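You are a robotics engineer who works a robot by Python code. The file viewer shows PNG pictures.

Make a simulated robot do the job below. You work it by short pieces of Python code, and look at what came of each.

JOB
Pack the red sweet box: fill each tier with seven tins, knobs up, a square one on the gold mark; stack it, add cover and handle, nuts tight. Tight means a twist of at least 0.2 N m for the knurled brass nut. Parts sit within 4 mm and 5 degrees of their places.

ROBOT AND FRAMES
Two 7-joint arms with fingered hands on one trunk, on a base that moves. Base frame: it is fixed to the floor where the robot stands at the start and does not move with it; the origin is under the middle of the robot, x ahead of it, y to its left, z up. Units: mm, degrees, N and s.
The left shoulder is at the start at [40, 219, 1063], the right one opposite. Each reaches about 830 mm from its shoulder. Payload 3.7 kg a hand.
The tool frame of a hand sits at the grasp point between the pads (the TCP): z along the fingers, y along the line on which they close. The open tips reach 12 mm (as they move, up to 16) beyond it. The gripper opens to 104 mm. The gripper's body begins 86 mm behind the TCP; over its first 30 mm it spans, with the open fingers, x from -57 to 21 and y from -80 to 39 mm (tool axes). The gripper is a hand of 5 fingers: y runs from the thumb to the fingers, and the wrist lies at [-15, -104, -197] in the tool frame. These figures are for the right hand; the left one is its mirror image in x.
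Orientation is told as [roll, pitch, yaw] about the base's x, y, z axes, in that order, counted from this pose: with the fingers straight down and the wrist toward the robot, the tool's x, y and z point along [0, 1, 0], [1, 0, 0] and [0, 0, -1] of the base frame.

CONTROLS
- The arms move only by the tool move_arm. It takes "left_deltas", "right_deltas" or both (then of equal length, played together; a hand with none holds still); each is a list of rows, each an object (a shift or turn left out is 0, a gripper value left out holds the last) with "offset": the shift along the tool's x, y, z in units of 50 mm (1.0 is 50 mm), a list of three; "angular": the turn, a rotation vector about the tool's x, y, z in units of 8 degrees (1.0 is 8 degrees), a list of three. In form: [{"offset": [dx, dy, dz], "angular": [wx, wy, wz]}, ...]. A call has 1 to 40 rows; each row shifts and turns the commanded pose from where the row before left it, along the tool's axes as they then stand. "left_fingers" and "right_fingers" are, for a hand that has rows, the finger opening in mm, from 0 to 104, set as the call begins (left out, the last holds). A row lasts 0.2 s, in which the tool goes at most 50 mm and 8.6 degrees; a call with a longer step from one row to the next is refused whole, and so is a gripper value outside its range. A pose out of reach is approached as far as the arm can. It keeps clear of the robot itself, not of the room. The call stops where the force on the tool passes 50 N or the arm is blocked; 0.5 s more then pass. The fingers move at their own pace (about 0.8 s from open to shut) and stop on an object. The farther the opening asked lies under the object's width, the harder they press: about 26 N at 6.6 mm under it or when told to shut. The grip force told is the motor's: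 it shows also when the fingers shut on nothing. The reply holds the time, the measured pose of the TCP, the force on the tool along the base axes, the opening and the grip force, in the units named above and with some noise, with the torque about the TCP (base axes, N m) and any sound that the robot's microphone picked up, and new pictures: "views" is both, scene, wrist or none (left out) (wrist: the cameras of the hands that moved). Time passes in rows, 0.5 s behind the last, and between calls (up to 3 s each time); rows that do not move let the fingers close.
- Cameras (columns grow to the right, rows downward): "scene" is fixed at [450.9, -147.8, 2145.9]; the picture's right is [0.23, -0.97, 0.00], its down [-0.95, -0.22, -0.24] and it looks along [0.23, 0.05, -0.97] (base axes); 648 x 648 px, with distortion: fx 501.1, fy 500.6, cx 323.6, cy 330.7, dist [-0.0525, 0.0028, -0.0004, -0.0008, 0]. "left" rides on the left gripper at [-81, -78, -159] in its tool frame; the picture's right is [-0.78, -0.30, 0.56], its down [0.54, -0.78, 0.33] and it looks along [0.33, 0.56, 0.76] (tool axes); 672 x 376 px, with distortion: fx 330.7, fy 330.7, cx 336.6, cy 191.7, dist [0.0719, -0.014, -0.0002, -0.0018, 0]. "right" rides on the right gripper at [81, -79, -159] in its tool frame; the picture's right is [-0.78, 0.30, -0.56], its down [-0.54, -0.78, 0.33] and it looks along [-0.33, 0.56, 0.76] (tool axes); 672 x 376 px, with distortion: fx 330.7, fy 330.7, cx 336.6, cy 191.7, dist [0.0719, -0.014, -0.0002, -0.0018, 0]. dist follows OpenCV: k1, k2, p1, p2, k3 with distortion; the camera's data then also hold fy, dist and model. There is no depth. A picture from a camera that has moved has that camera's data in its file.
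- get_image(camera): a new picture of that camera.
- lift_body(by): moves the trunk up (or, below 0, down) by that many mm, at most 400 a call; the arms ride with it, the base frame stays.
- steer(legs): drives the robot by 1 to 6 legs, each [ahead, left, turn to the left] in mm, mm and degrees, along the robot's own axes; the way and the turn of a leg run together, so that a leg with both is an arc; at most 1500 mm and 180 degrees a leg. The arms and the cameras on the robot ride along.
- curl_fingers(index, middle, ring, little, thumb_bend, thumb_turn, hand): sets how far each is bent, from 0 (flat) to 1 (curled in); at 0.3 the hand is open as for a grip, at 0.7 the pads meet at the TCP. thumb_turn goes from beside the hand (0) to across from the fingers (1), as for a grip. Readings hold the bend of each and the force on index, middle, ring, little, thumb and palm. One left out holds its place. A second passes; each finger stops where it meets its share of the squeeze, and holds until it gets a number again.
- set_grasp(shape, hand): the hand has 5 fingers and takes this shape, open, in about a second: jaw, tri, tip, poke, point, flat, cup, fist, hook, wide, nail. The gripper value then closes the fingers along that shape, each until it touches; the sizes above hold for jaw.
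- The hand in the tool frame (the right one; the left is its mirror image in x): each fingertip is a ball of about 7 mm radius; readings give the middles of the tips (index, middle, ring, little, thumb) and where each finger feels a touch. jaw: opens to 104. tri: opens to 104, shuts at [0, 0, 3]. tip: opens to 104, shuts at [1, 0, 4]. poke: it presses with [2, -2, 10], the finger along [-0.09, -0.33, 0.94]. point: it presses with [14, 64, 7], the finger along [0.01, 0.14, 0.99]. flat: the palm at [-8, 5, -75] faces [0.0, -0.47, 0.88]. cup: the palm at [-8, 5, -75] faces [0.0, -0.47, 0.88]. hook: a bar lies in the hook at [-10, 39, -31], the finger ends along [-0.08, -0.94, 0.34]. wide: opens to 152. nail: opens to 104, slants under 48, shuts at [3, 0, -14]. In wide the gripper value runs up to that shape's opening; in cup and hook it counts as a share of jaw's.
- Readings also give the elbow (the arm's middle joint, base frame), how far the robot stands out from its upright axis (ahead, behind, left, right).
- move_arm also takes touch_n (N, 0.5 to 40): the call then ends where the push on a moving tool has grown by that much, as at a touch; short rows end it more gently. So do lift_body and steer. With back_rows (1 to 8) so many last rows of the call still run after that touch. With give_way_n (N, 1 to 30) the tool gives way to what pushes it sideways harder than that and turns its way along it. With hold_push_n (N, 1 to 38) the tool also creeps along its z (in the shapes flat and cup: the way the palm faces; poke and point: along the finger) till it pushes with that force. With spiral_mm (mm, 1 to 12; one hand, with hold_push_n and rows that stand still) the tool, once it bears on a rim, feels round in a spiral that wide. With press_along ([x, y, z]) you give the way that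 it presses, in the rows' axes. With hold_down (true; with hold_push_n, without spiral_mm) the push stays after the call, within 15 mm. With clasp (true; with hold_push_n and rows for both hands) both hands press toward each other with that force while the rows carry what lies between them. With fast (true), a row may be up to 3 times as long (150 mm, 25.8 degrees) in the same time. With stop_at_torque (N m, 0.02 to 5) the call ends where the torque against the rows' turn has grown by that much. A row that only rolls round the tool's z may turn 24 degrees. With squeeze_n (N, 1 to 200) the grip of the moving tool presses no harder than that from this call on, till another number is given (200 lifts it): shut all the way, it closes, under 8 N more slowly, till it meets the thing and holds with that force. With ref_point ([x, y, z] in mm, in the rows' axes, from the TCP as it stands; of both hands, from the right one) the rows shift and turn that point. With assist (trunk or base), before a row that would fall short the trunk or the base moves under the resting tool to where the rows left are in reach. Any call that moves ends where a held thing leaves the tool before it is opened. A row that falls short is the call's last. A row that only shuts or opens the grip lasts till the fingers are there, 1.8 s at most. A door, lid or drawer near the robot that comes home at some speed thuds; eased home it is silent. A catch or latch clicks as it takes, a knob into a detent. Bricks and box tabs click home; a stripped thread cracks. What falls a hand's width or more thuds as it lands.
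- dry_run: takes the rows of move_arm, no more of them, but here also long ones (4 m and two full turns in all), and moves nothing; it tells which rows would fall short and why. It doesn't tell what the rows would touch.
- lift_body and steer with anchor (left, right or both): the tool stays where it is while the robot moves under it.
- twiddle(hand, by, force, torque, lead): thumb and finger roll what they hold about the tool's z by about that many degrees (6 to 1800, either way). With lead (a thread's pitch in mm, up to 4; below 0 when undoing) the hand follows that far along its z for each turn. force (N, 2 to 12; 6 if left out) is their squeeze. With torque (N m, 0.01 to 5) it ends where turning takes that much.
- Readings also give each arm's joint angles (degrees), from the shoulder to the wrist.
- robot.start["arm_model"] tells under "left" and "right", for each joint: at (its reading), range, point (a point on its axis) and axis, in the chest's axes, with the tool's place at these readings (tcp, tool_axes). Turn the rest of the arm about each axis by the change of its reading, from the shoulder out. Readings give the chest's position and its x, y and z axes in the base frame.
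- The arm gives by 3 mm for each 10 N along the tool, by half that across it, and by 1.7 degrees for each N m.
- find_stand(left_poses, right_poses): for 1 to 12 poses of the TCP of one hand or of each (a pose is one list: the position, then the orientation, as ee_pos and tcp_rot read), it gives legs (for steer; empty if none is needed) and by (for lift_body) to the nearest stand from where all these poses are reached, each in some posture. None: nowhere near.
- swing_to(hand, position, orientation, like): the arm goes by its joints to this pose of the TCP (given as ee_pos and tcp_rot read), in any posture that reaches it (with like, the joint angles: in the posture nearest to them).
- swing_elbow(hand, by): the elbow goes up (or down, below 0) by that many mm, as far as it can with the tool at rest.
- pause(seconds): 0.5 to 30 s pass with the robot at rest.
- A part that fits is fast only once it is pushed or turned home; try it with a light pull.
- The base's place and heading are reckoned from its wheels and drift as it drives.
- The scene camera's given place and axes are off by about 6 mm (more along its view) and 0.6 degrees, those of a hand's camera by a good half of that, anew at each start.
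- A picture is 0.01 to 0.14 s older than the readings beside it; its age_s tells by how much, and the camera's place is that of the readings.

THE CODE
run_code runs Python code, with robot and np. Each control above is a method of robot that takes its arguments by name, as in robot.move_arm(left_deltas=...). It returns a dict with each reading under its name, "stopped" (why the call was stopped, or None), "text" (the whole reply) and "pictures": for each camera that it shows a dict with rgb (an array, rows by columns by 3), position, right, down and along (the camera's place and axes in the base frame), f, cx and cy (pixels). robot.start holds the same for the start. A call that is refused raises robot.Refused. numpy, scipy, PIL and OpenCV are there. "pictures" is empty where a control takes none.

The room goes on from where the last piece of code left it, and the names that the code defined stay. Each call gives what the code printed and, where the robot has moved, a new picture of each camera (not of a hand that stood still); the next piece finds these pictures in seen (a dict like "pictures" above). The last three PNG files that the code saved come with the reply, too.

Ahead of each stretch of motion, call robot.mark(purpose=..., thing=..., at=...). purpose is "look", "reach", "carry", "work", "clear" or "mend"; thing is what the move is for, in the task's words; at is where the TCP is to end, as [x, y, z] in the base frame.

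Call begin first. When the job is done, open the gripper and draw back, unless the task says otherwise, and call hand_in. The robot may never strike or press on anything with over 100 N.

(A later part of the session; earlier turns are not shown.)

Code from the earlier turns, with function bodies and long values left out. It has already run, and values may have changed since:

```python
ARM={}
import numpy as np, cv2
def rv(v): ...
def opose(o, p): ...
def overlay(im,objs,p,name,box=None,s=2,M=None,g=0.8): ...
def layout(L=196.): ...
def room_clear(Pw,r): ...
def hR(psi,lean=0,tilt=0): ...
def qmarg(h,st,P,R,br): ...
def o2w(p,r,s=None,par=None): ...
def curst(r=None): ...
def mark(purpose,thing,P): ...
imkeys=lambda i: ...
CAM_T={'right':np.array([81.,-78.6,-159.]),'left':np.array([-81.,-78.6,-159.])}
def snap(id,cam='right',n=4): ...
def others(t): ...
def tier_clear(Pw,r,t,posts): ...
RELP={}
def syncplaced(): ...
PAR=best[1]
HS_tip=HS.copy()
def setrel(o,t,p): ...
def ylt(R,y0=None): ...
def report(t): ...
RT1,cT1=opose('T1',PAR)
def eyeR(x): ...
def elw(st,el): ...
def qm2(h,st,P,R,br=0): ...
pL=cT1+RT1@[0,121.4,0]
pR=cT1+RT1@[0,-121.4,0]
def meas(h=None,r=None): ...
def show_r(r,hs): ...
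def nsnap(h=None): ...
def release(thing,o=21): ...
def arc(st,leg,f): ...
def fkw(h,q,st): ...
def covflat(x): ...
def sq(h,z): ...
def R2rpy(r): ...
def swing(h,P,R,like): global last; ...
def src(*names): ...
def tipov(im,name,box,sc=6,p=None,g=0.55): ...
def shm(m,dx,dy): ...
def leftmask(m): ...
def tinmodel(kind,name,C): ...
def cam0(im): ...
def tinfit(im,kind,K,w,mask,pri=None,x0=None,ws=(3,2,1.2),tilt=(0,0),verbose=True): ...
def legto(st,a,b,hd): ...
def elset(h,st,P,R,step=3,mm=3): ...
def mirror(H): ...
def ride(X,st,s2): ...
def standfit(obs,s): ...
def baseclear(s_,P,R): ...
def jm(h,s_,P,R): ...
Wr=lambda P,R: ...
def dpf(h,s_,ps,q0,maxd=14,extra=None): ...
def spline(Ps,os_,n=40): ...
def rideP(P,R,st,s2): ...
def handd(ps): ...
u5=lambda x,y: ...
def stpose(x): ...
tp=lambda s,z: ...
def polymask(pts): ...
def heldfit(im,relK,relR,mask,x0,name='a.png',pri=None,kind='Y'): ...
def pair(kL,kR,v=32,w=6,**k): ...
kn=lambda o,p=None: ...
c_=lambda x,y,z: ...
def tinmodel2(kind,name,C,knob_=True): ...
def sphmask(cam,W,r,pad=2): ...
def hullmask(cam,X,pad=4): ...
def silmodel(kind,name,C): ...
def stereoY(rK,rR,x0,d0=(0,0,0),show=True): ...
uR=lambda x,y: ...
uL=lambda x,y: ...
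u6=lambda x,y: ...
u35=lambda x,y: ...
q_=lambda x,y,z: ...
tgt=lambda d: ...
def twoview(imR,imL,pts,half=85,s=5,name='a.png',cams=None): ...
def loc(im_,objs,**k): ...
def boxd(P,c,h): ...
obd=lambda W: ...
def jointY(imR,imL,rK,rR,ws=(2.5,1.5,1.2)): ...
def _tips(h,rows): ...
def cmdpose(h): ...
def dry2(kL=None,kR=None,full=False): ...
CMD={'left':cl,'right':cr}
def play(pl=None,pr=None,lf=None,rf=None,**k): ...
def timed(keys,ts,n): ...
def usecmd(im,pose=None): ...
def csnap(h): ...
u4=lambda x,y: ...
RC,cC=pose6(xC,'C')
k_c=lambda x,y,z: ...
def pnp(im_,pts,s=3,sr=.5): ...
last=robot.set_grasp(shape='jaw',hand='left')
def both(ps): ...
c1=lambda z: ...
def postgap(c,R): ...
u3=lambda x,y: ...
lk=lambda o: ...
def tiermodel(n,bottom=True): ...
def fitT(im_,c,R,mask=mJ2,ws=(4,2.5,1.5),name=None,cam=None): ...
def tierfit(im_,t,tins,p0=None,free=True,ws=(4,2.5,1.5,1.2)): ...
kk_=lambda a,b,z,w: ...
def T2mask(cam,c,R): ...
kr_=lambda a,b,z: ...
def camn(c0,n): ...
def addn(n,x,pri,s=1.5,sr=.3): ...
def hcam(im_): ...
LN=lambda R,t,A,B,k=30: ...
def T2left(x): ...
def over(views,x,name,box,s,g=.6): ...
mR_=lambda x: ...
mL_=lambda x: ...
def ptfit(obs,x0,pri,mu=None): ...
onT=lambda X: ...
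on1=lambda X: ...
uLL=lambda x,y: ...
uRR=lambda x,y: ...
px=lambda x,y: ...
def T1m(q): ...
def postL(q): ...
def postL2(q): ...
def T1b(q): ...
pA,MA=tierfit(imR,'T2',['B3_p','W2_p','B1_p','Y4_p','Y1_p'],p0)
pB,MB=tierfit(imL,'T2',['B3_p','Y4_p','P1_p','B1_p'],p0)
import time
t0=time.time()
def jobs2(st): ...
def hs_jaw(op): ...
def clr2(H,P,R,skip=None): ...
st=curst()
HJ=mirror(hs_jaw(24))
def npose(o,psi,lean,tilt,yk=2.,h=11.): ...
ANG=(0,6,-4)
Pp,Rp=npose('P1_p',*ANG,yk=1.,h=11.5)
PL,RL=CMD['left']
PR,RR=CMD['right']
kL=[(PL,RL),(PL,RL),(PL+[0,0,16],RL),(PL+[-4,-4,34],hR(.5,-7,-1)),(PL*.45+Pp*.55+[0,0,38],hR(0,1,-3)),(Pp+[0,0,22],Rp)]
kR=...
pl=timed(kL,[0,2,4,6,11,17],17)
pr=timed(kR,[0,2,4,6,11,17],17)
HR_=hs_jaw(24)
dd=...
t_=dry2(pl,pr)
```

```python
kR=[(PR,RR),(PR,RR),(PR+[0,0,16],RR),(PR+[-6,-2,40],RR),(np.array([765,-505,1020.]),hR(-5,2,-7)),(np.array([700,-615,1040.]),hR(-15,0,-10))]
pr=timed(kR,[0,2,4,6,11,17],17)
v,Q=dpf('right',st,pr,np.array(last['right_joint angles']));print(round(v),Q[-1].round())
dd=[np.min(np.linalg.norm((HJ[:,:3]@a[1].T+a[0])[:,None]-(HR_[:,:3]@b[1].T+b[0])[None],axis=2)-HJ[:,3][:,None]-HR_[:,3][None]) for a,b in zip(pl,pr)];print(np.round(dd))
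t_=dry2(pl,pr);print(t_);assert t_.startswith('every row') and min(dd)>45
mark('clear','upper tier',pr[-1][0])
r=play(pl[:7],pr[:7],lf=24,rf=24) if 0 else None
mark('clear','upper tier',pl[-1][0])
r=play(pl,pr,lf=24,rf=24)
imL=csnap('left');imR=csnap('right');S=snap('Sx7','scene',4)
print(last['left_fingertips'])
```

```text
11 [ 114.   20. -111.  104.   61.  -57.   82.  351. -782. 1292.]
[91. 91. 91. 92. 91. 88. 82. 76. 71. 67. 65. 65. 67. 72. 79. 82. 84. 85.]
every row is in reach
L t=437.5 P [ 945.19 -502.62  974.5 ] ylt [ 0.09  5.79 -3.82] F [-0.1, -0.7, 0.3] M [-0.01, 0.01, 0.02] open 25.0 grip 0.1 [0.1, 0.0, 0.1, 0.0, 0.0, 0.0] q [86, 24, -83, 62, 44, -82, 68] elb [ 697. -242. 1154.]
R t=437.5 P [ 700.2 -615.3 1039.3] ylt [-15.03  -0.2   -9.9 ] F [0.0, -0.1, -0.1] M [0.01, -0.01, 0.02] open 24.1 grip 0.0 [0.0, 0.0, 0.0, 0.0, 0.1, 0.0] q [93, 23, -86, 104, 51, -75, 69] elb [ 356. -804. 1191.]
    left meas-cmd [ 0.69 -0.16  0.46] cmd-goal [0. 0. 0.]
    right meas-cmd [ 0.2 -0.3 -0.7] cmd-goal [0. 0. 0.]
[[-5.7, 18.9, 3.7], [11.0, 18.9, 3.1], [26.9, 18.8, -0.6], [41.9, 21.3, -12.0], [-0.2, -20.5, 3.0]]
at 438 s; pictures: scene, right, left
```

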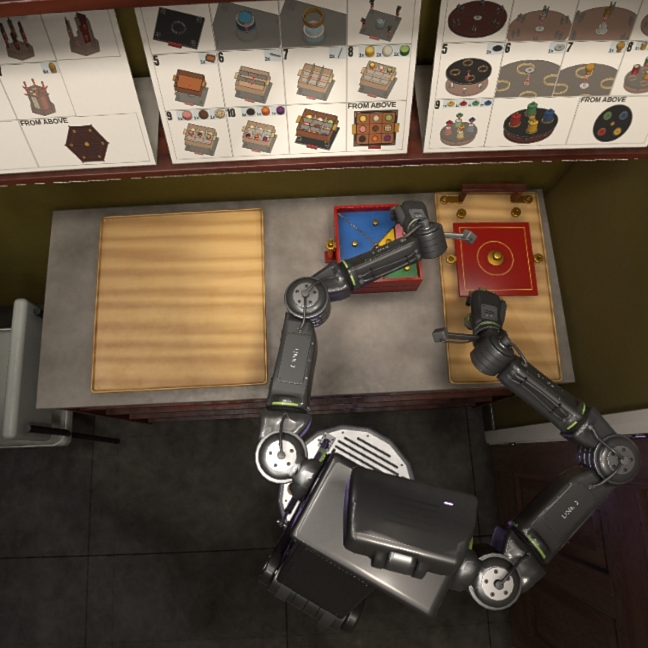

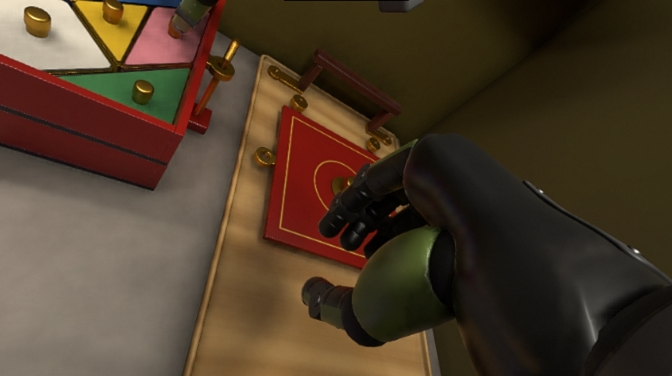

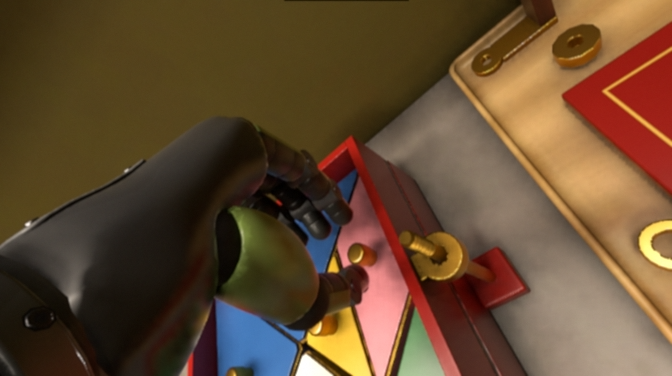

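```python
pC,MC=tierfit(imR,'T2',['G1_p','P1_p','W2_p','Y4_p'])
pD,MD=tierfit(imL,'T2',['G1_p','P1_p','Y4_p'])
overlay(imR,['T2','G1_p','P1_p','W2_p','Y4_p'],pC,'a.png',box=(0,0,260,200),s=5)
overlay(imL,['T2','G1_p','P1_p','Y4_p'],pD,'b.png',box=(260,120,560,376),s=4.5)
```

```text
R147 433 0.16 T2 [ 916.18 -423.65  957.5 ] 0.64
   W [ 1. -0.] -1.1 sd [1.  1.  0.4]
   G [-0.  -0.7] 0.6 sd [1.  1.  0.3]
   P [3.  0.1] -0.4 sd [1.1 1.  0.3]
   Ymid [ 3.  -0.1] 0.5 sd [1.  1.  0.3]
L146 150 0.21 T2 [ 916.51 -424.47  957.5 ] 0.67
   G [-2.6  1.7] 0.7 sd [2.3 2.2 1. ]
   P [ 3.3 -0.1] -0.5 sd [1.  1.1 0.3]
   Ymid [ 2.7 -0.1] 0.6 sd [1.  1.1 0.5]
at 438 s; pictures: a.png, b.png
```

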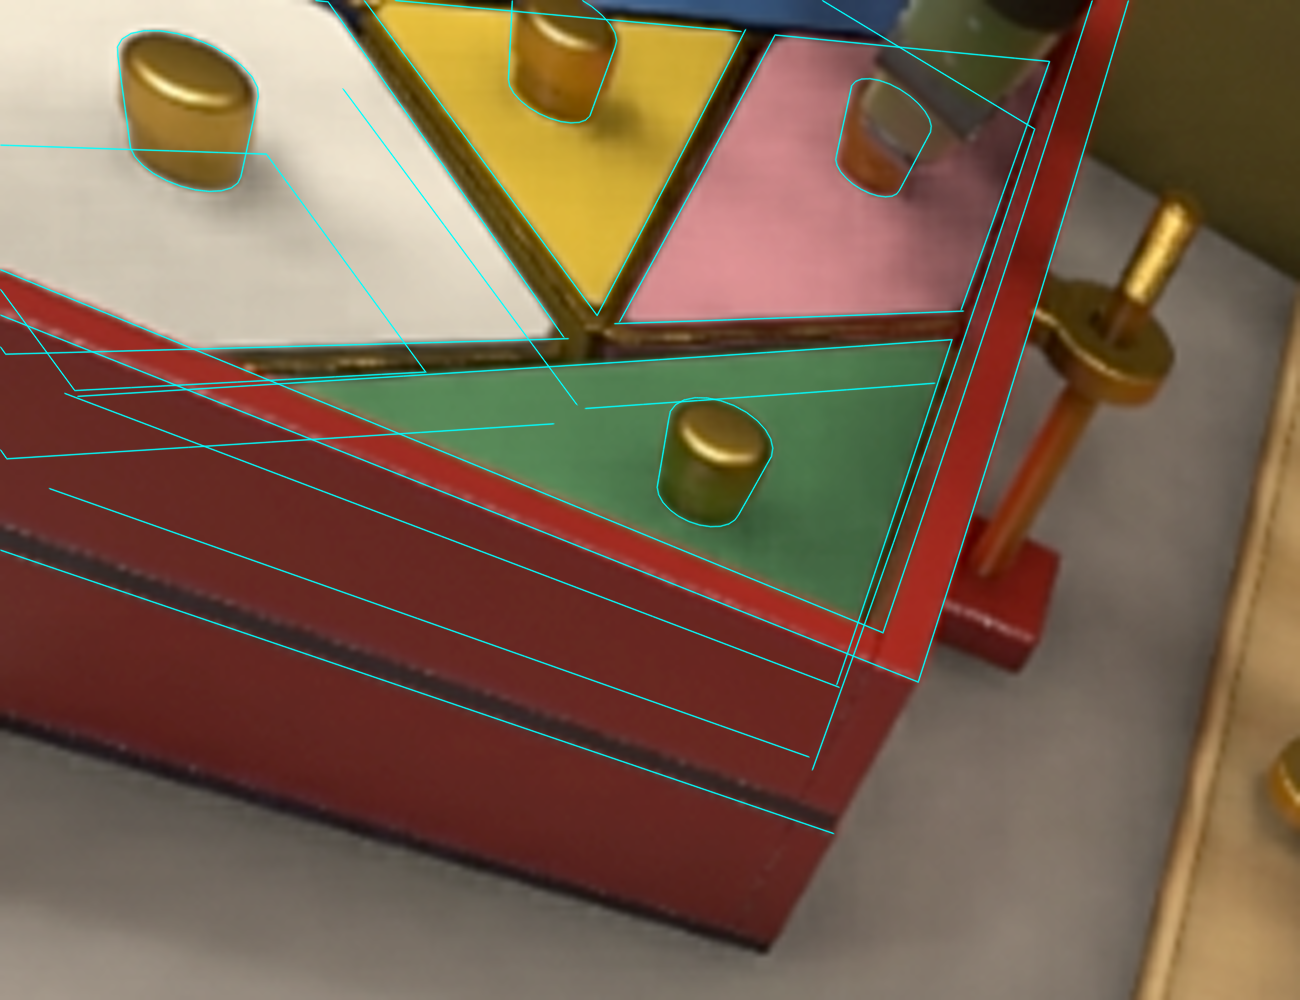

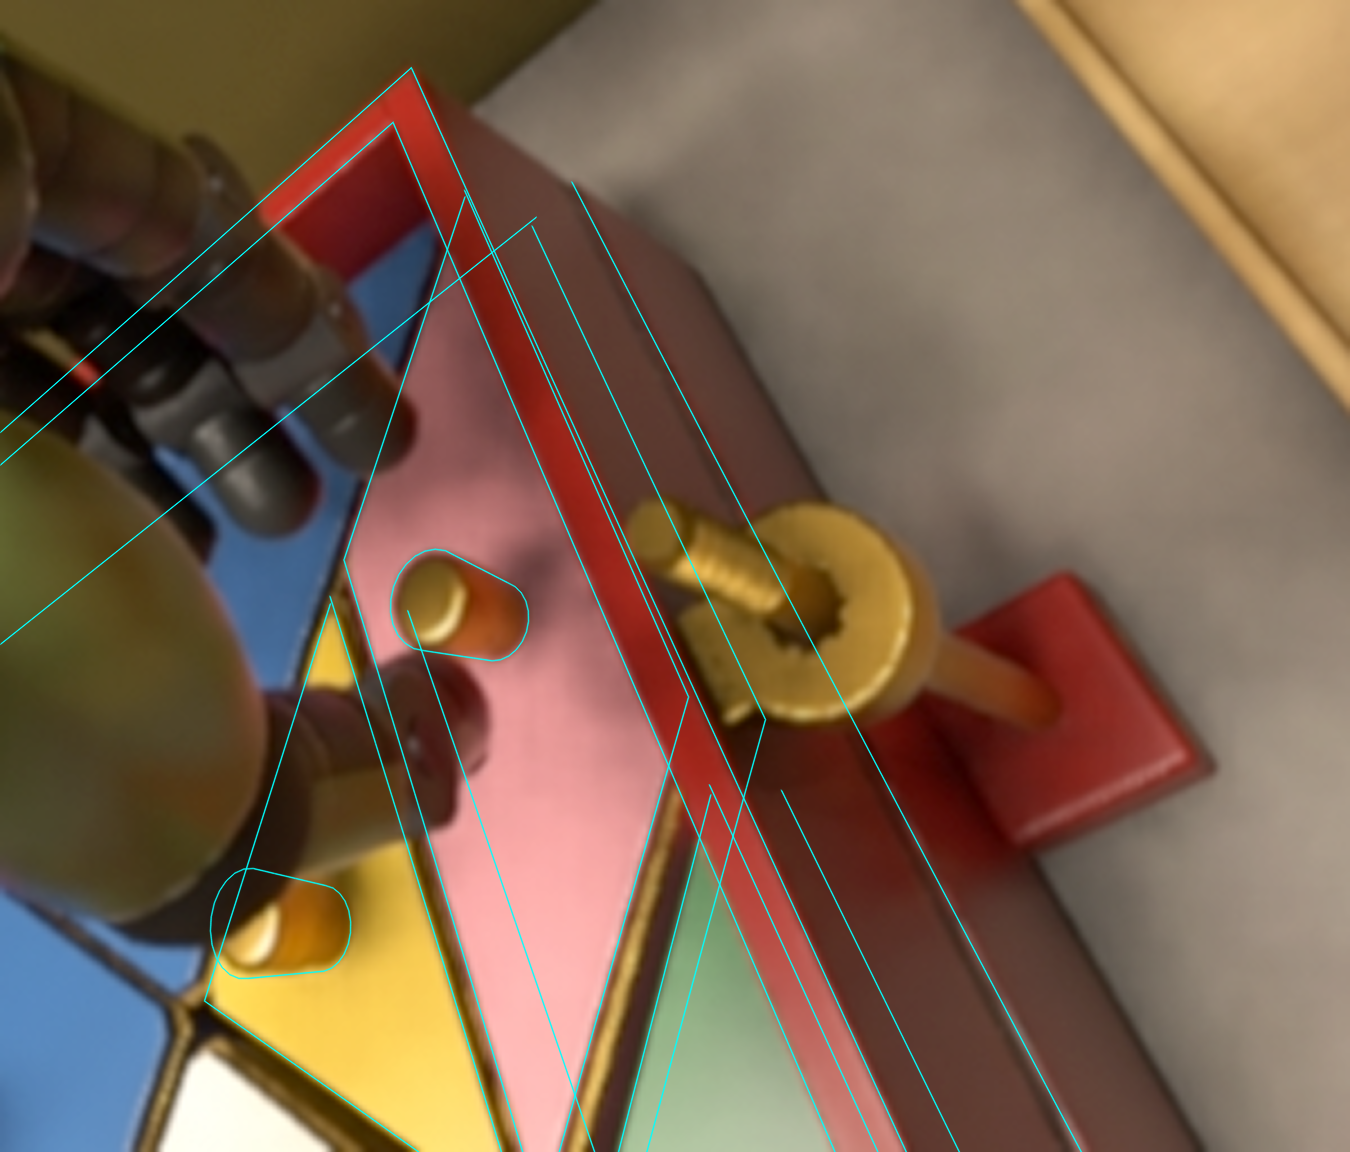

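```python
def truepose(im_,p):
    h=im_['cam'];ks=imkeys(im_['id']);P,R=meas(h,im_['r']);d=np.array([p[k] for k in ks]);dR=rv(d[3:]);C=P+R@CAM_T[h];return C+d[:3]+dR@(P-C),dR@R
for o in ['G1_p','W2_p']: setrel(o,'T2',pC)
pm=dict(pD)
Pt_,Rt_=truepose(imL,pD);print('true-cmd',Pt_-CMD['left'][0]);off=Pt_-CMD['left'][0]
Kp=kn('P1_p',pD);print(Kp,kn('P1_p',pC),Pp)
def contact(K,R,h=11.5,yk=7.9):
    return K-[0,0,15.8]+[0,0,h]-R@np.array([2.6,yk,3.6])
Pc=contact(Kp,Rp)-off;print('contact',Pc)
P0,R0=CMD['left']
keys=[(P0,R0),(Pc+[6,0,10],Rp),(Pc+[5,0,1],Rp),(Pc+[1.5,0,0],Rp),(Pc+[-2.0,0,0],Rp)]
pl=timed(keys,[0,2,4,6,9],9);print([min(clr2(HJ,*p,'P1_p').values()) for p in pl])
mark('mend','pink tin',pl[-1][0])
r=play(pl,None,touch_n=4)
imL=csnap('left');imR=csnap('right')
pC,MC=tierfit(imR,'T2',['G1_p','P1_p','W2_p','Y4_p'],pC if 0 else None)
pD,MD=tierfit(imL,'T2',['P1_p','Y4_p'])
overlay(imR,['T2','G1_p','P1_p','W2_p','Y4_p'],pC,'a.png',box=(0,0,260,200),s=5)
overlay(imL,['T2','G1_p','P1_p','Y4_p'],pD,'b.png',box=(260,120,560,376),s=4.5)
```

```text
true-cmd [-0.21  0.05 -1.37]
[ 945.61 -499.04  952.7 ] [ 944.93 -498.09  952.7 ] [ 944.5  -502.47  952.04]
contact [ 937.69 -501.99  952.53]
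[12.9, 10.4, 8.4, 7.2, 5.3, 4.6, 4.3, 4.3, 4.3, 4.3]
L t=439.7 P [ 935.98 -502.37  952.2 ] ylt [ 0.09  5.69 -3.82] F [0.2, -0.5, 0.7] M [0.03, -0.02, 0.0] open 25.0 grip 0.1 [0.0, 0.3, 0.0, 0.0, 0.1, 0.1] q [83, 25, -83, 64, 42, -82, 71] elb [ 700. -234. 1145.]
    left meas-cmd [ 0.29 -0.38 -0.33] cmd-goal [0. 0. 0.]
R149 393 0.17 T2 [ 916.81 -423.91  957.5 ] 0.73
   W [1.2 0.2] -1.2 sd [1.  1.  0.4]
   G [ 0.1 -0.6] 0.5 sd [1.  1.  0.3]
   P [ 0.1 -0.3] 0.2 sd [1.1 1.  0.3]
   Ymid [3.3 0.1] 0.4 sd [1.1 1.  0.3]
L148 103 0.13 T2 [ 917.97 -424.47  957.5 ] 0.71
   P [-0.5 -0.5] -0.0 sd [1.1 1.2 0.4]
   Ymid [1.4 0. ] 0.5 sd [1.1 1.2 0.6]
at 440 s; pictures: scene, left, a.png, b.png
```

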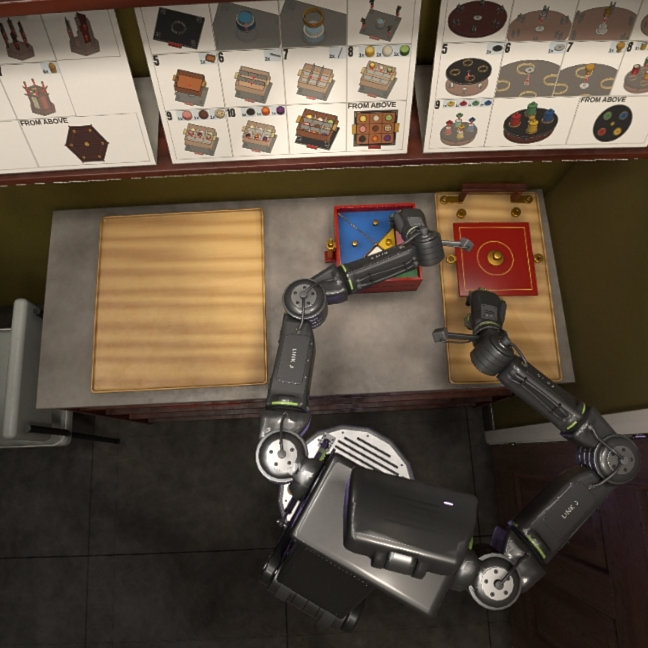

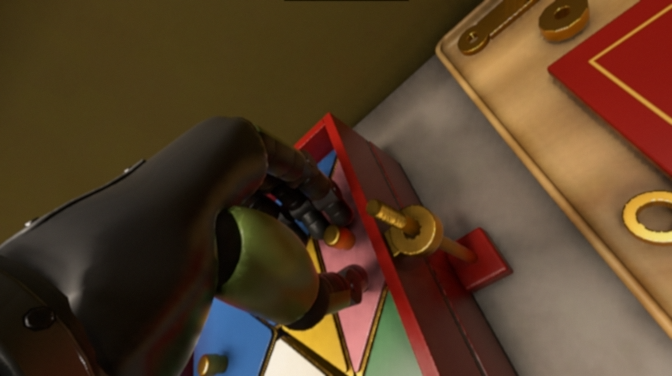

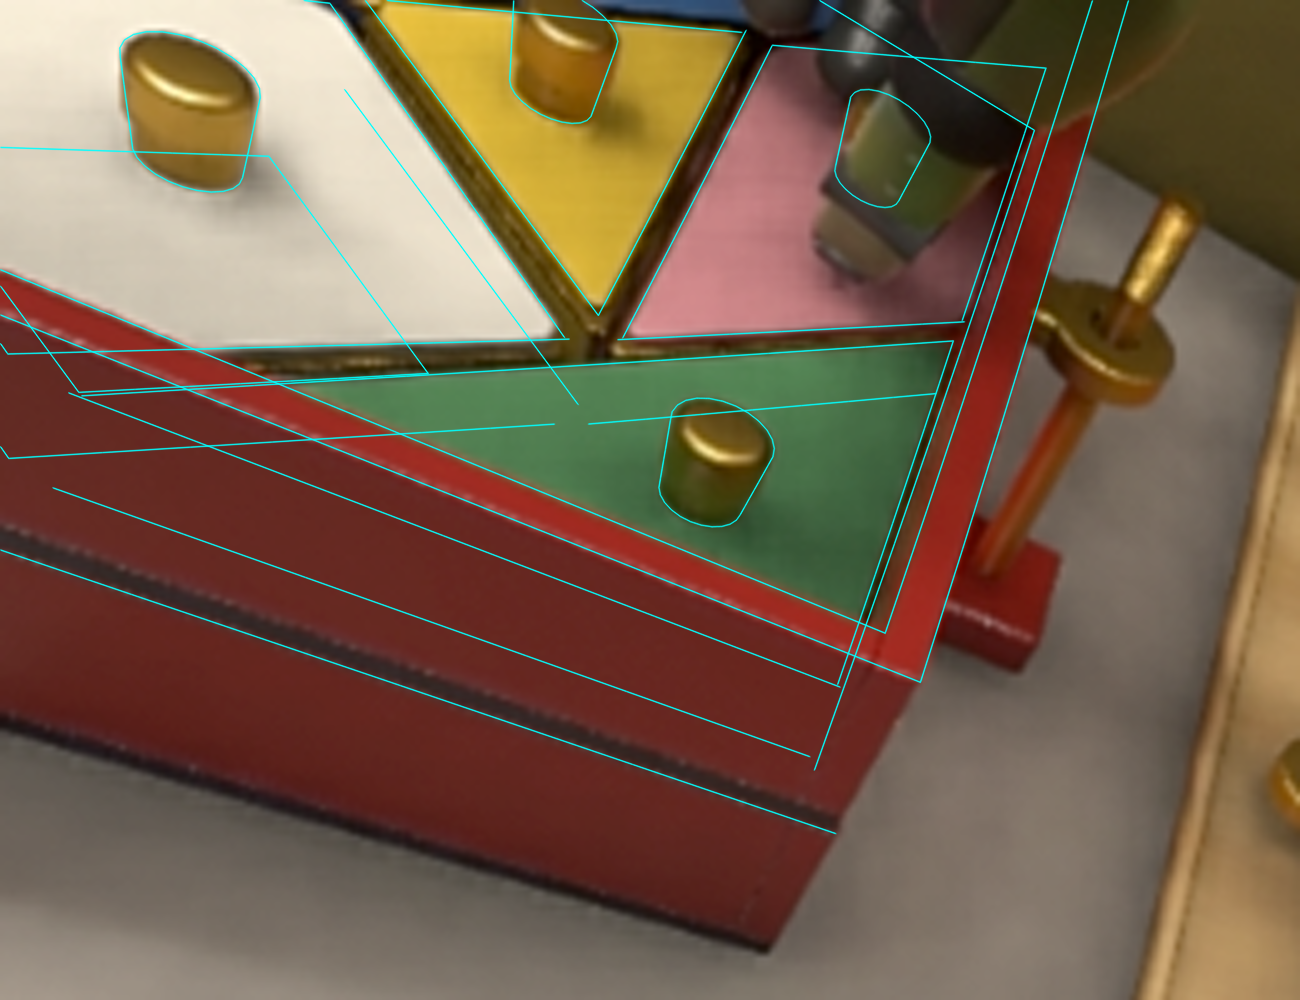

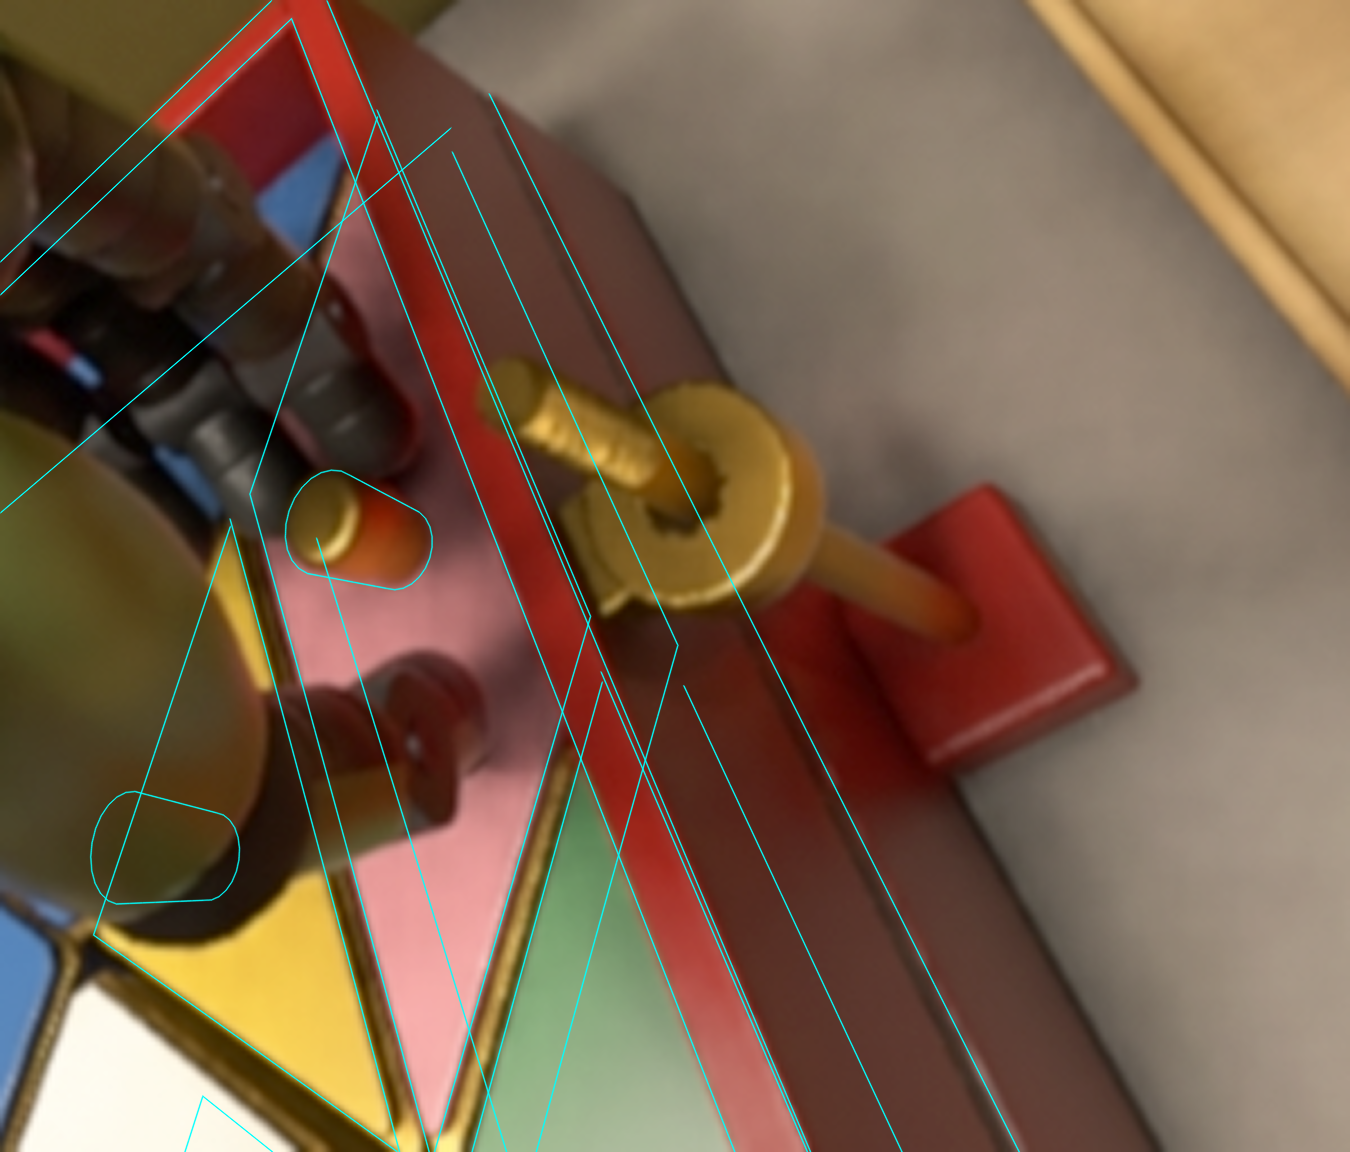

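```python
setrel('P1_p','T2',pC)
Rt2,ct2=opose('T2',PAR);lay=layout(199.6);E0=CMD['left'][0].copy()
def endpose(s,d): return E0+Rt2@np.r_[np.array(lay[s][0])+d-np.array(lay['P'][0])-[.1,-.3],0]
for s,o,d,ang in(('Ymid','Y4_p',(.5,-.1),Rp),('Bleft','B1_p',(.6,-.8),Rp)):
    P0,R0=CMD['left'];E=endpose(s,np.array(d))
    keys=[(P0,R0),(P0+[4.5,0,2],R0),(P0+[5,2,19],R0),((P0+E)/2+[6,0,25],R0),(E+[8,-1,20],ang),(E+[8,0,3],ang),(E+[4,0,0],ang),(E,ang)]
    ts=[0,1,3,5,7,10,12,15] if s=='Ymid' else [0,1,3,6,9,12,14,17]
    pl=timed(keys,ts,ts[-1]);cl=[clr2(HJ,*p,None) for p in pl];print(s,[(min(c['wall'],c['lid'],c['post']),c['knob']) for c in cl])
    assert min(min(c['wall'],c['lid'],c['post']) for c in cl)>2
    mark('mend',{'Ymid':'yellow tin','Bleft':'blue tin'}[s],E)
    r=play(pl,None,touch_n=None) if 0 else play(pl,None)
    RELP[o]=(RELP[o][0],RELP[o][1]-2.6,)+RELP[o][2:];syncplaced()
imL=csnap('left');imR=csnap('right')
pC,MC=tierfit(imR,'T2',['G1_p','P1_p','W2_p','Y4_p'])
pD,MD=tierfit(imL,'T2',['B1_p','B3_p','Y4_p','P1_p'])
overlay(imL,['T2','B1_p','B3_p','P1_p','Y4_p'],pD,'b.png',box=(200,60,672,376),s=3)
```

```text
Ymid [(4.3, 1.5), (6.3, 5.5), (9.0, 7.5), (13.4, 11.4), (22.5, 10.4), (29.3, 12.7), (27.6, 13.7), (24.3, 11.7), (18.9, 8.7), (12.0, 6.5), (7.3, 6.2), (5.2, 5.7), (4.3, 3.6), (4.3, 2.1), (4.3, 0.8), (4.3, 0.3)]
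L t=443.0 P [ 909.71 -457.32  953.  ] ylt [ 0.09  5.79 -3.82] F [0.4, -0.7, 0.8] M [0.03, -0.01, -0.01] open 25.0 grip 0.1 [0.0, 0.1, 0.1, 0.1, 0.1, 0.0] q [82, 35, -83, 81, 42, -86, 75] elb [ 701. -181. 1142.]
    left meas-cmd [-0.89 -0.86  0.47] cmd-goal [0. 0. 0.]
Bleft [(4.3, 2.4), (6.3, 6.4), (14.7, 7.6), (23.3, 11.2), (26.4, 12.9), (28.5, 20.1), (29.3, 24.3), (28.6, 19.5), (26.7, 13.9), (21.1, 12.4), (17.5, 9.7), (12.1, 7.1), (7.3, 6.2), (5.2, 4.7), (4.3, 2.6), (4.3, 1.1), (4.3, -0.2), (4.3, -0.8)]
L t=446.5 P [ 909.78 -367.98  952.4 ] ylt [ 0.09  5.79 -3.82] F [0.6, -0.3, 0.1] M [-0.02, -0.03, 0.01] open 25.0 grip 0.1 [0.0, 0.3, 0.0, 0.0, 0.1, 0.0] q [81, 51, -82, 94, 43, -85, 74] elb [ 693.  -98. 1148.]
    left meas-cmd [ 0.11  1.5  -0.13] cmd-goal [0. 0. 0.]
R151 467 0.16 T2 [ 915.68 -423.99  957.5 ] 0.64
   W [ 0.9 -0.1] -1.1 sd [1.  1.  0.4]
   G [-0.2 -0.7] 0.6 sd [1.  1.  0.3]
   P [ 0.3 -0.5] 0.3 sd [1.  1.  0.2]
   Ymid [ 1.1 -0.3] 0.7 sd [1.  1.  0.3]
L150 382 0.22 T2 [ 915.99 -425.51  957.5 ] 0.39
   Bfar [0.6 0.6] 0.1 sd [0.9 1.  0.3]
   Bleft [ 1.6 -0. ] 0.3 sd [0.9 0.9 0.3]
   P [1.3 0. ] 0.3 sd [0.9 0.9 0.2]
   Ymid [-0.1  1.4] 0.8 sd [0.9 0.9 0.3]
at 447 s; pictures: scene, left, b.png
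```

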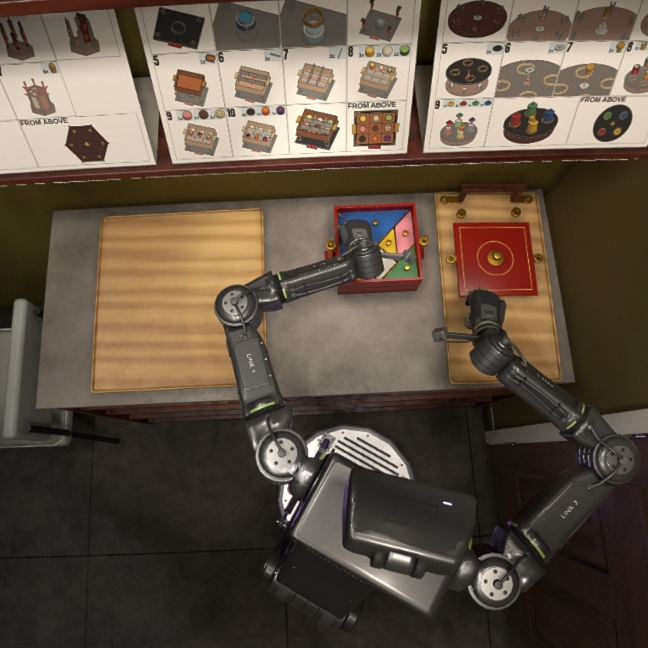

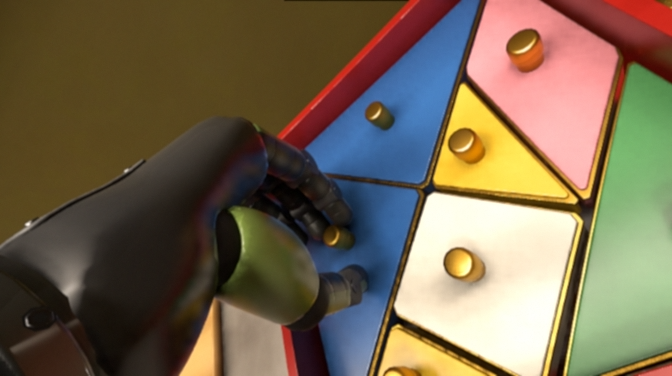

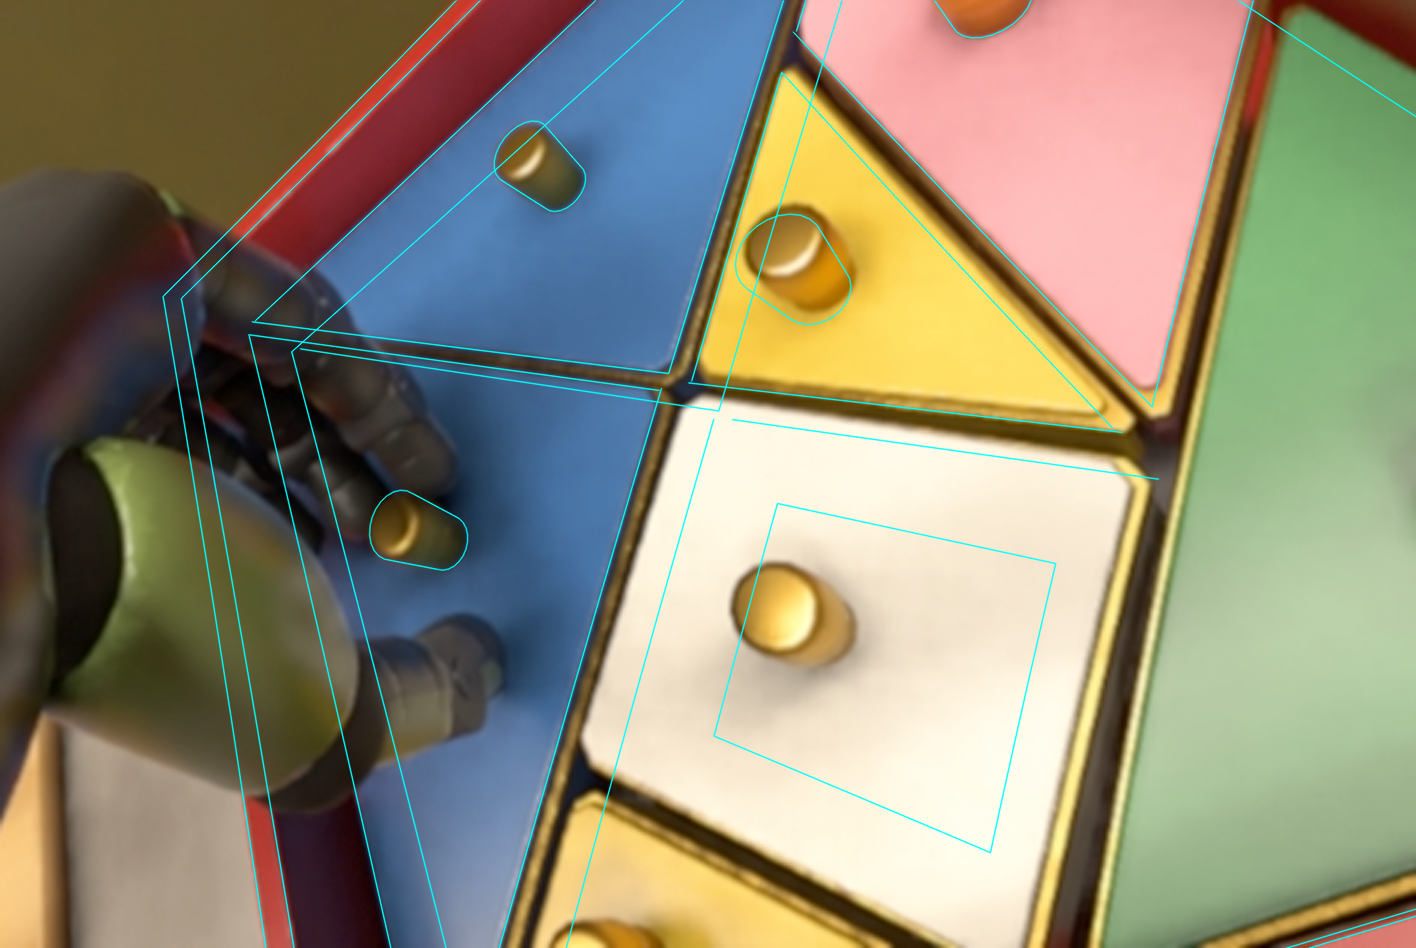

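```python
for z in(1170,1120,1070):
  for hd in(17.5,):
    s_=(250,-470,hd,z);print(s_,{k:round(float(v)) for k,v in jobs2(s_).items()})
    for tl in(0,-6,-12,-18):
        print('   tilt',tl,[[round(qm2('right',s_,np.array(P,float),hR(p,0,tl))[0]) for P in (cC+[0,0,12],cC+[0,0,135],cT1+[0,0,110],cT1+[0,0,68])] for p in(-10,5,20)])
print(ARM['right']['rng'])
```

```text
(250, -470, 17.5, 1170) {'cover': 14, 'hpick': 30, 'hplace': 41, 'nutL': 26, 'nutR': 7, 'pL45': 32, 'pR': 42, 'LpL': 14}
   tilt 0 [[15, 17, 38, 41], [16, 17, 45, 46], [19, 18, 51, 51]]
   tilt -6 [[15, 18, 38, 40], [14, 16, 46, 46], [17, 17, 51, 54]]
   tilt -12 [[16, 15, 37, 38], [16, 17, 46, 46], [17, 12, 54, 56]]
   tilt -18 [[16, 12, 36, 36], [13, 16, 45, 45], [15, 12, 52, 52]]
(250, -470, 17.5, 1120) {'cover': 13, 'hpick': 32, 'hplace': 38, 'nutL': 32, 'nutR': 13, 'pL45': 26, 'pR': 42, 'LpL': 8}
   tilt 0 [[16, 15, 38, 38], [14, 14, 42, 44], [16, 14, 47, 50]]
   tilt -6 [[13, 16, 38, 37], [14, 15, 43, 45], [12, 11, 51, 52]]
   tilt -12 [[14, 14, 37, 37], [13, 15, 44, 46], [12, 7, 52, 53]]
   tilt -18 [[15, 11, 35, 36], [14, 16, 43, 45], [5, 10, 53, 52]]
(250, -470, 17.5, 1070) {'cover': 12, 'hpick': 28, 'hplace': 38, 'nutL': 33, 'nutR': 15, 'pL45': 15, 'pR': 40, 'LpL': -2}
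   tilt 0 [[13, 15, 35, 38], [13, 11, 41, 42], [13, 13, 47, 47]]
   tilt -6 [[14, 15, 35, 38], [12, 12, 43, 43], [9, 10, 48, 50]]
   tilt -12 [[13, 13, 35, 37], [13, 13, 43, 43], [12, 7, 51, 52]]
   tilt -18 [[12, 11, 34, 35], [11, 15, 43, 43], [11, 4, 52, 52]]
[[ -66.  170.]
 [ -23.  147.]
 [-147.  147.]
 [   2.  144.]
 [-164.  164.]
 [-115.  115.]
 [-172.  172.]]
at 447 s; pictures: none, as the robot has not moved
```

```python
def worst(s_,P,R):
    q,m,el=qmarg('right',s_,np.array(P,float),R,0)
    if q is None: return -99,0
    E=elw(s_,el);ok=m>0
    return (m.max(),E[ok,1].min()) if ok.any() else (m.max(),0)
JB={'cov':([cC+[0,0,12],cC+[0,0,135]],[hR(p,0,-4) for p in(-15,0)]),'covP':([cT1+[0,0,110],cT1+[0,0,68]],[hR(p,0,-4) for p in(-15,0)]),'hp':([(1076,-756,936),(1040,-756,1070)],[hR(-1,0,-18)]),'hP':([cT1+[0,0,160],cT1+[0,0,128]],[hR(0,0,-18)]),
'nL':([(1030,-675,878)],[hR(p) for p in(-25,-10,5)]),'nR':([(1030,-833,878),(1000,-800,1000)],[hR(p) for p in(-35,-20,-5)]),'pL':([pL+[0,0,66],pL+[0,0,110]],[hR(47)]),'pR':([pR+[0,0,66],pR+[0,0,110]],[hR(p) for p in(0,20)])}
for hd in(20,28,36,44):
    for b in(-390,-420,-450):
        s_=(250,b,hd,1170);o={}
        for k,(Ps,Rs) in JB.items():
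            v=[(min(worst(s_,P,R)[0] for P in Ps),min(worst(s_,P,R)[1] for P in Ps)) for R in Rs];o[k]=tuple(int(x) for x in max(v))
        print(s_[1:3],' '.join('%s %d/%d'%(k,*v) for k,v in o.items()))
```

```text
(-390, 20) cov 51/-870 covP 42/-696 hp 17/-803 hP 41/-712 nL 28/-728 nR -99/-777 pL 53/-622 pR 52/-788
(-420, 20) cov 48/-894 covP 43/-701 hp 25/-829 hP 39/-716 nL 32/-749 nR 0/-816 pL 48/-624 pR 52/-802
(-450, 20) cov 45/-918 covP 41/-704 hp 33/-852 hP 39/-719 nL 34/-766 nR 9/-841 pL 42/-624 pR 51/-814
(-390, 28) cov 45/-864 covP 39/-704 hp 35/-809 hP 35/-718 nL 50/-733 nR 8/-788 pL 56/-636 pR 47/-794
(-420, 28) cov 43/-890 covP 40/-709 hp 45/-835 hP 37/-721 nL 55/-767 nR 18/-813 pL 56/-639 pR 47/-808
(-450, 28) cov 41/-914 covP 39/-712 hp 53/-859 hP 35/-724 nL 57/-785 nR 28/-850 pL 56/-641 pR 47/-821
(-390, 36) cov 34/-849 covP 37/-708 hp 48/-806 hP 28/-720 nL 61/-752 nR 20/-788 pL 53/-645 pR 42/-793
(-420, 36) cov 36/-875 covP 36/-714 hp 56/-833 hP 31/-724 nL 61/-779 nR 32/-814 pL 54/-649 pR 41/-810
(-450, 36) cov 36/-905 covP 35/-717 hp 58/-858 hP 33/-727 nL 58/-801 nR 42/-838 pL 55/-652 pR 41/-824
(-390, 44) cov 25/-833 covP 32/-710 hp 41/-795 hP 23/-721 nL 54/-750 nR 28/-780 pL 49/-650 pR 38/-788
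(-420, 44) cov 24/-859 covP 34/-716 hp 41/-823 hP 25/-725 nL 58/-761 nR 41/-807 pL 51/-655 pR 37/-806
(-450, 44) cov 26/-885 covP 34/-720 hp 42/-849 hP 27/-728 nL 60/-794 nR 45/-833 pL 52/-658 pR 36/-821
at 447 s; pictures: none, as the robot has not moved
```

```python
st=curst();base0=[237.,-352.,st[2],st[3]]
print(o2w(np.r_[last['robot x, y, heading'][:2],0],np.eye(3))[0],st)
b0=o2w(np.r_[last['robot x, y, heading'][:2],0],np.eye(3))[0];base0=[b0[0],b0[1],st[2],st[3]]
leg=legto(base0,245,-405,36);print(leg)
P0,R0=CMD['left'];PR,RR=CMD['right']
kL=[(P0,R0),(P0+[4.5,0,2],R0),(P0+[5,0,22],R0),(P0+[-15,0,60],hR(-3,3,-6)),(np.array([820,-360,1045.]),hR(-18,0,-12))]
Hov=(np.array([812,-715,1000.]),hR(-10,0,-8))
pl=timed(kL,[0,1,3,6,13],13);pr=timed([(PR,RR),Hov],[0,13],13)
print([min(clr2(HJ,*p,'B1_p').values()) for p in pl])
for h,p in(('left',pl),('right',pr)):
    v,Q=dpf(h,st,p,np.array(last[h+'_joint angles']));print(h,round(v),Q[-1].round())
print(dry2(pl,pr))
for f in np.linspace(0,1,7):
    s_=arc(base0,leg,f);s2=[s_[0]+4,s_[1]+2,s_[2],s_[3]];print(np.round(s_),np.round(worst(s2,*Hov)),ride(pl[-1][0],base0,s_))
```

```text
[ 234.47 -348.99    0.  ] [np.float64(239.9232423024066), np.float64(-349.266044130755), np.float64(-31.473554343854794), np.float64(1173.8)]
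[8.806846879870072, -59.77807967567223, 67.4735543438548]
[4.3, 6.3, 14.3, 19.0, 20.4, 26.0, 33.2, 39.7, 48.0, 57.6, 67.1, 70.3, 72.7, 73.7]
left 21 [  56.   59.  -40.  123.   41.  -93.   58.  657.  -38. 1090.]
right 37 [  91.   14.  -90.   62.   67.  -51.   35.  394. -771. 1178.]
every row is in reach
[ 234. -349.  -31. 1174.] [  37. -768.] [ 820. -360. 1045.]
[ 231. -359.  -20. 1174.] [  55. -814.] [ 807.89 -255.19 1045.  ]
[ 230. -369.   -9. 1174.] [  53. -849.] [ 775.57 -154.76 1045.  ]
[ 231. -379.    2. 1174.] [  41. -872.] [ 724.28  -62.56 1045.  ]
[ 234. -388.   14. 1174.] [  31. -885.] [ 656.     17.87 1045.  ]
[ 239. -397.   25. 1174.] [  23. -887.] [ 573.35   83.44 1045.  ]
[ 245. -405.   36. 1174.] [  17. -875.] [ 479.49  131.63 1045.  ]
at 447 s; pictures: scene
```

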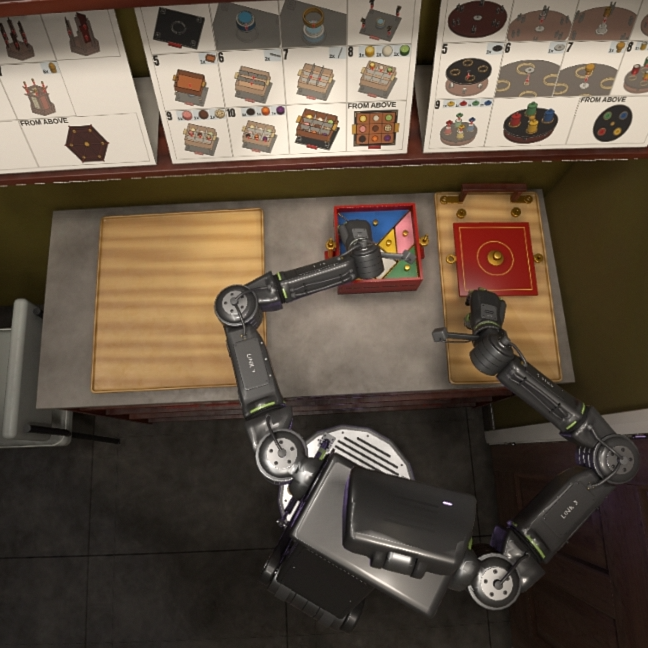

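```python
Hov=(np.array([828,-685,1000.]),hR(-10,0,-8))
pr=timed([(PR,RR),Hov],[0,13],13)
for f in np.linspace(0,1,7):
    s_=arc(base0,leg,f);s2=[s_[0]+4,s_[1]+2,s_[2],s_[3]];print(np.round(worst(s2,*Hov)),end=' ')
t_=dry2(pl,pr);print(t_);assert t_.startswith('every row')
mark('clear','blue tin',pl[-1][0])
r=play(pl,pr)
imR=csnap('right');imR0=imR
mark('reach','cover',Hov[0])
r=robot.steer(legs=[leg],anchor='right');last=r;print(r['text'])
```

```text
[  32. -746.] [  50. -794.] [  54. -831.] [  44. -856.] [  33. -872.] [  24. -876.] [  17. -869.] every row is in reach
L t=449.6 P [ 819.53 -361.16 1045.1 ] ylt [-18.17   0.1  -12.  ] F [0.6, -0.7, -0.6] M [-0.02, 0.01, -0.02] open 25.0 grip 0.0 [0.0, 0.0, 0.1, 0.1, 0.1, 0.0] q [87, 67, -77, 123, 49, -81, 70] elb [ 653.  -11. 1169.]
R t=449.6 P [ 828.49 -683.94  999.7 ] ylt [-9.91 -0.1  -7.8 ] F [-1.5, -1.1, 0.6] M [0.0, -0.03, -0.02] open 24.1 grip 0.1 [0.1, 0.0, 0.0, 0.0, 0.0, 0.1] q [89, 9, -85, 59, 62, -54, 35] elb [ 412. -747. 1167.]
    left meas-cmd [-0.47 -1.16  0.1 ] cmd-goal [0. 0. 0.]
    right meas-cmd [ 0.49  1.06 -0.3 ] cmd-goal [0. 0. 0.]
clock: 459.6
left_ee_pos: [443.2, 260.6, 1047.0]
left_tcp_rot: [0.1, -12.1, 64.6]
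left_force: [0.2, 1.0, -0.3]
left_moment: [0.02, -0.01, -0.02]
left_opening: 25.0
left_grasp_force: 0.0
left_shape: jaw
left_bend: [0.61, 0.6, 0.61, 0.61, 0.6, 1.0]
left_finger forces: [0.0, 0.1, 0.0, 0.0, 0.1, 0.1]
left_fingertips: [[-5.7, 18.9, 3.7], [11.0, 18.9, 3.1], [26.9, 18.8, -0.6], [41.9, 21.3, -12.0], [-0.2, -20.5, 3.0]]
left_joint angles: [87.2, 67.1, -77.0, 122.9, 49.0, -81.0, 69.2]
left_elbow: [79.0, 143.4, 1168.0]
right_ee_pos: [992.2, -430.5, 1000.3]
right_tcp_rot: [0.2, -8.1, 5.5]
right_force: [0.6, 0.1, 0.3]
right_moment: [-0.03, -0.02, 0.03]
right_opening: 24.1
right_grasp_force: 0.0
right_shape: jaw
right_bend: [0.61, 0.61, 0.61, 0.61, 0.61, 1.0]
right_finger forces: [0.0, 0.0, 0.0, 0.0, 0.0, 0.1]
right_fingertips: [[6.0, 18.9, 3.9], [-10.6, 19.2, 4.5], [-27.4, 19.2, 0.1], [-43.3, 22.4, -11.6], [0.8, -19.3, 2.3]]
right_joint angles: [87.7, 118.0, -86.3, 126.6, 52.9, -66.1, 62.8]
right_elbow: [697.7, -703.0, 1176.9]
trunk travel left (down, up): [-408.0, 64.0]
robot x, y, heading: [360.2, -314.2, 51.4]
stands out: [551.0, 339.0, 572.0, 632.0]
chest position: [359.9, -314.7, 1169.9]
chest axes: [[0.624, 0.7814, -0.0003], [-0.7814, 0.624, 0.0007], [0.0007, -0.0002, 1.0]]
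at 460 s; pictures: scene, right, left
```

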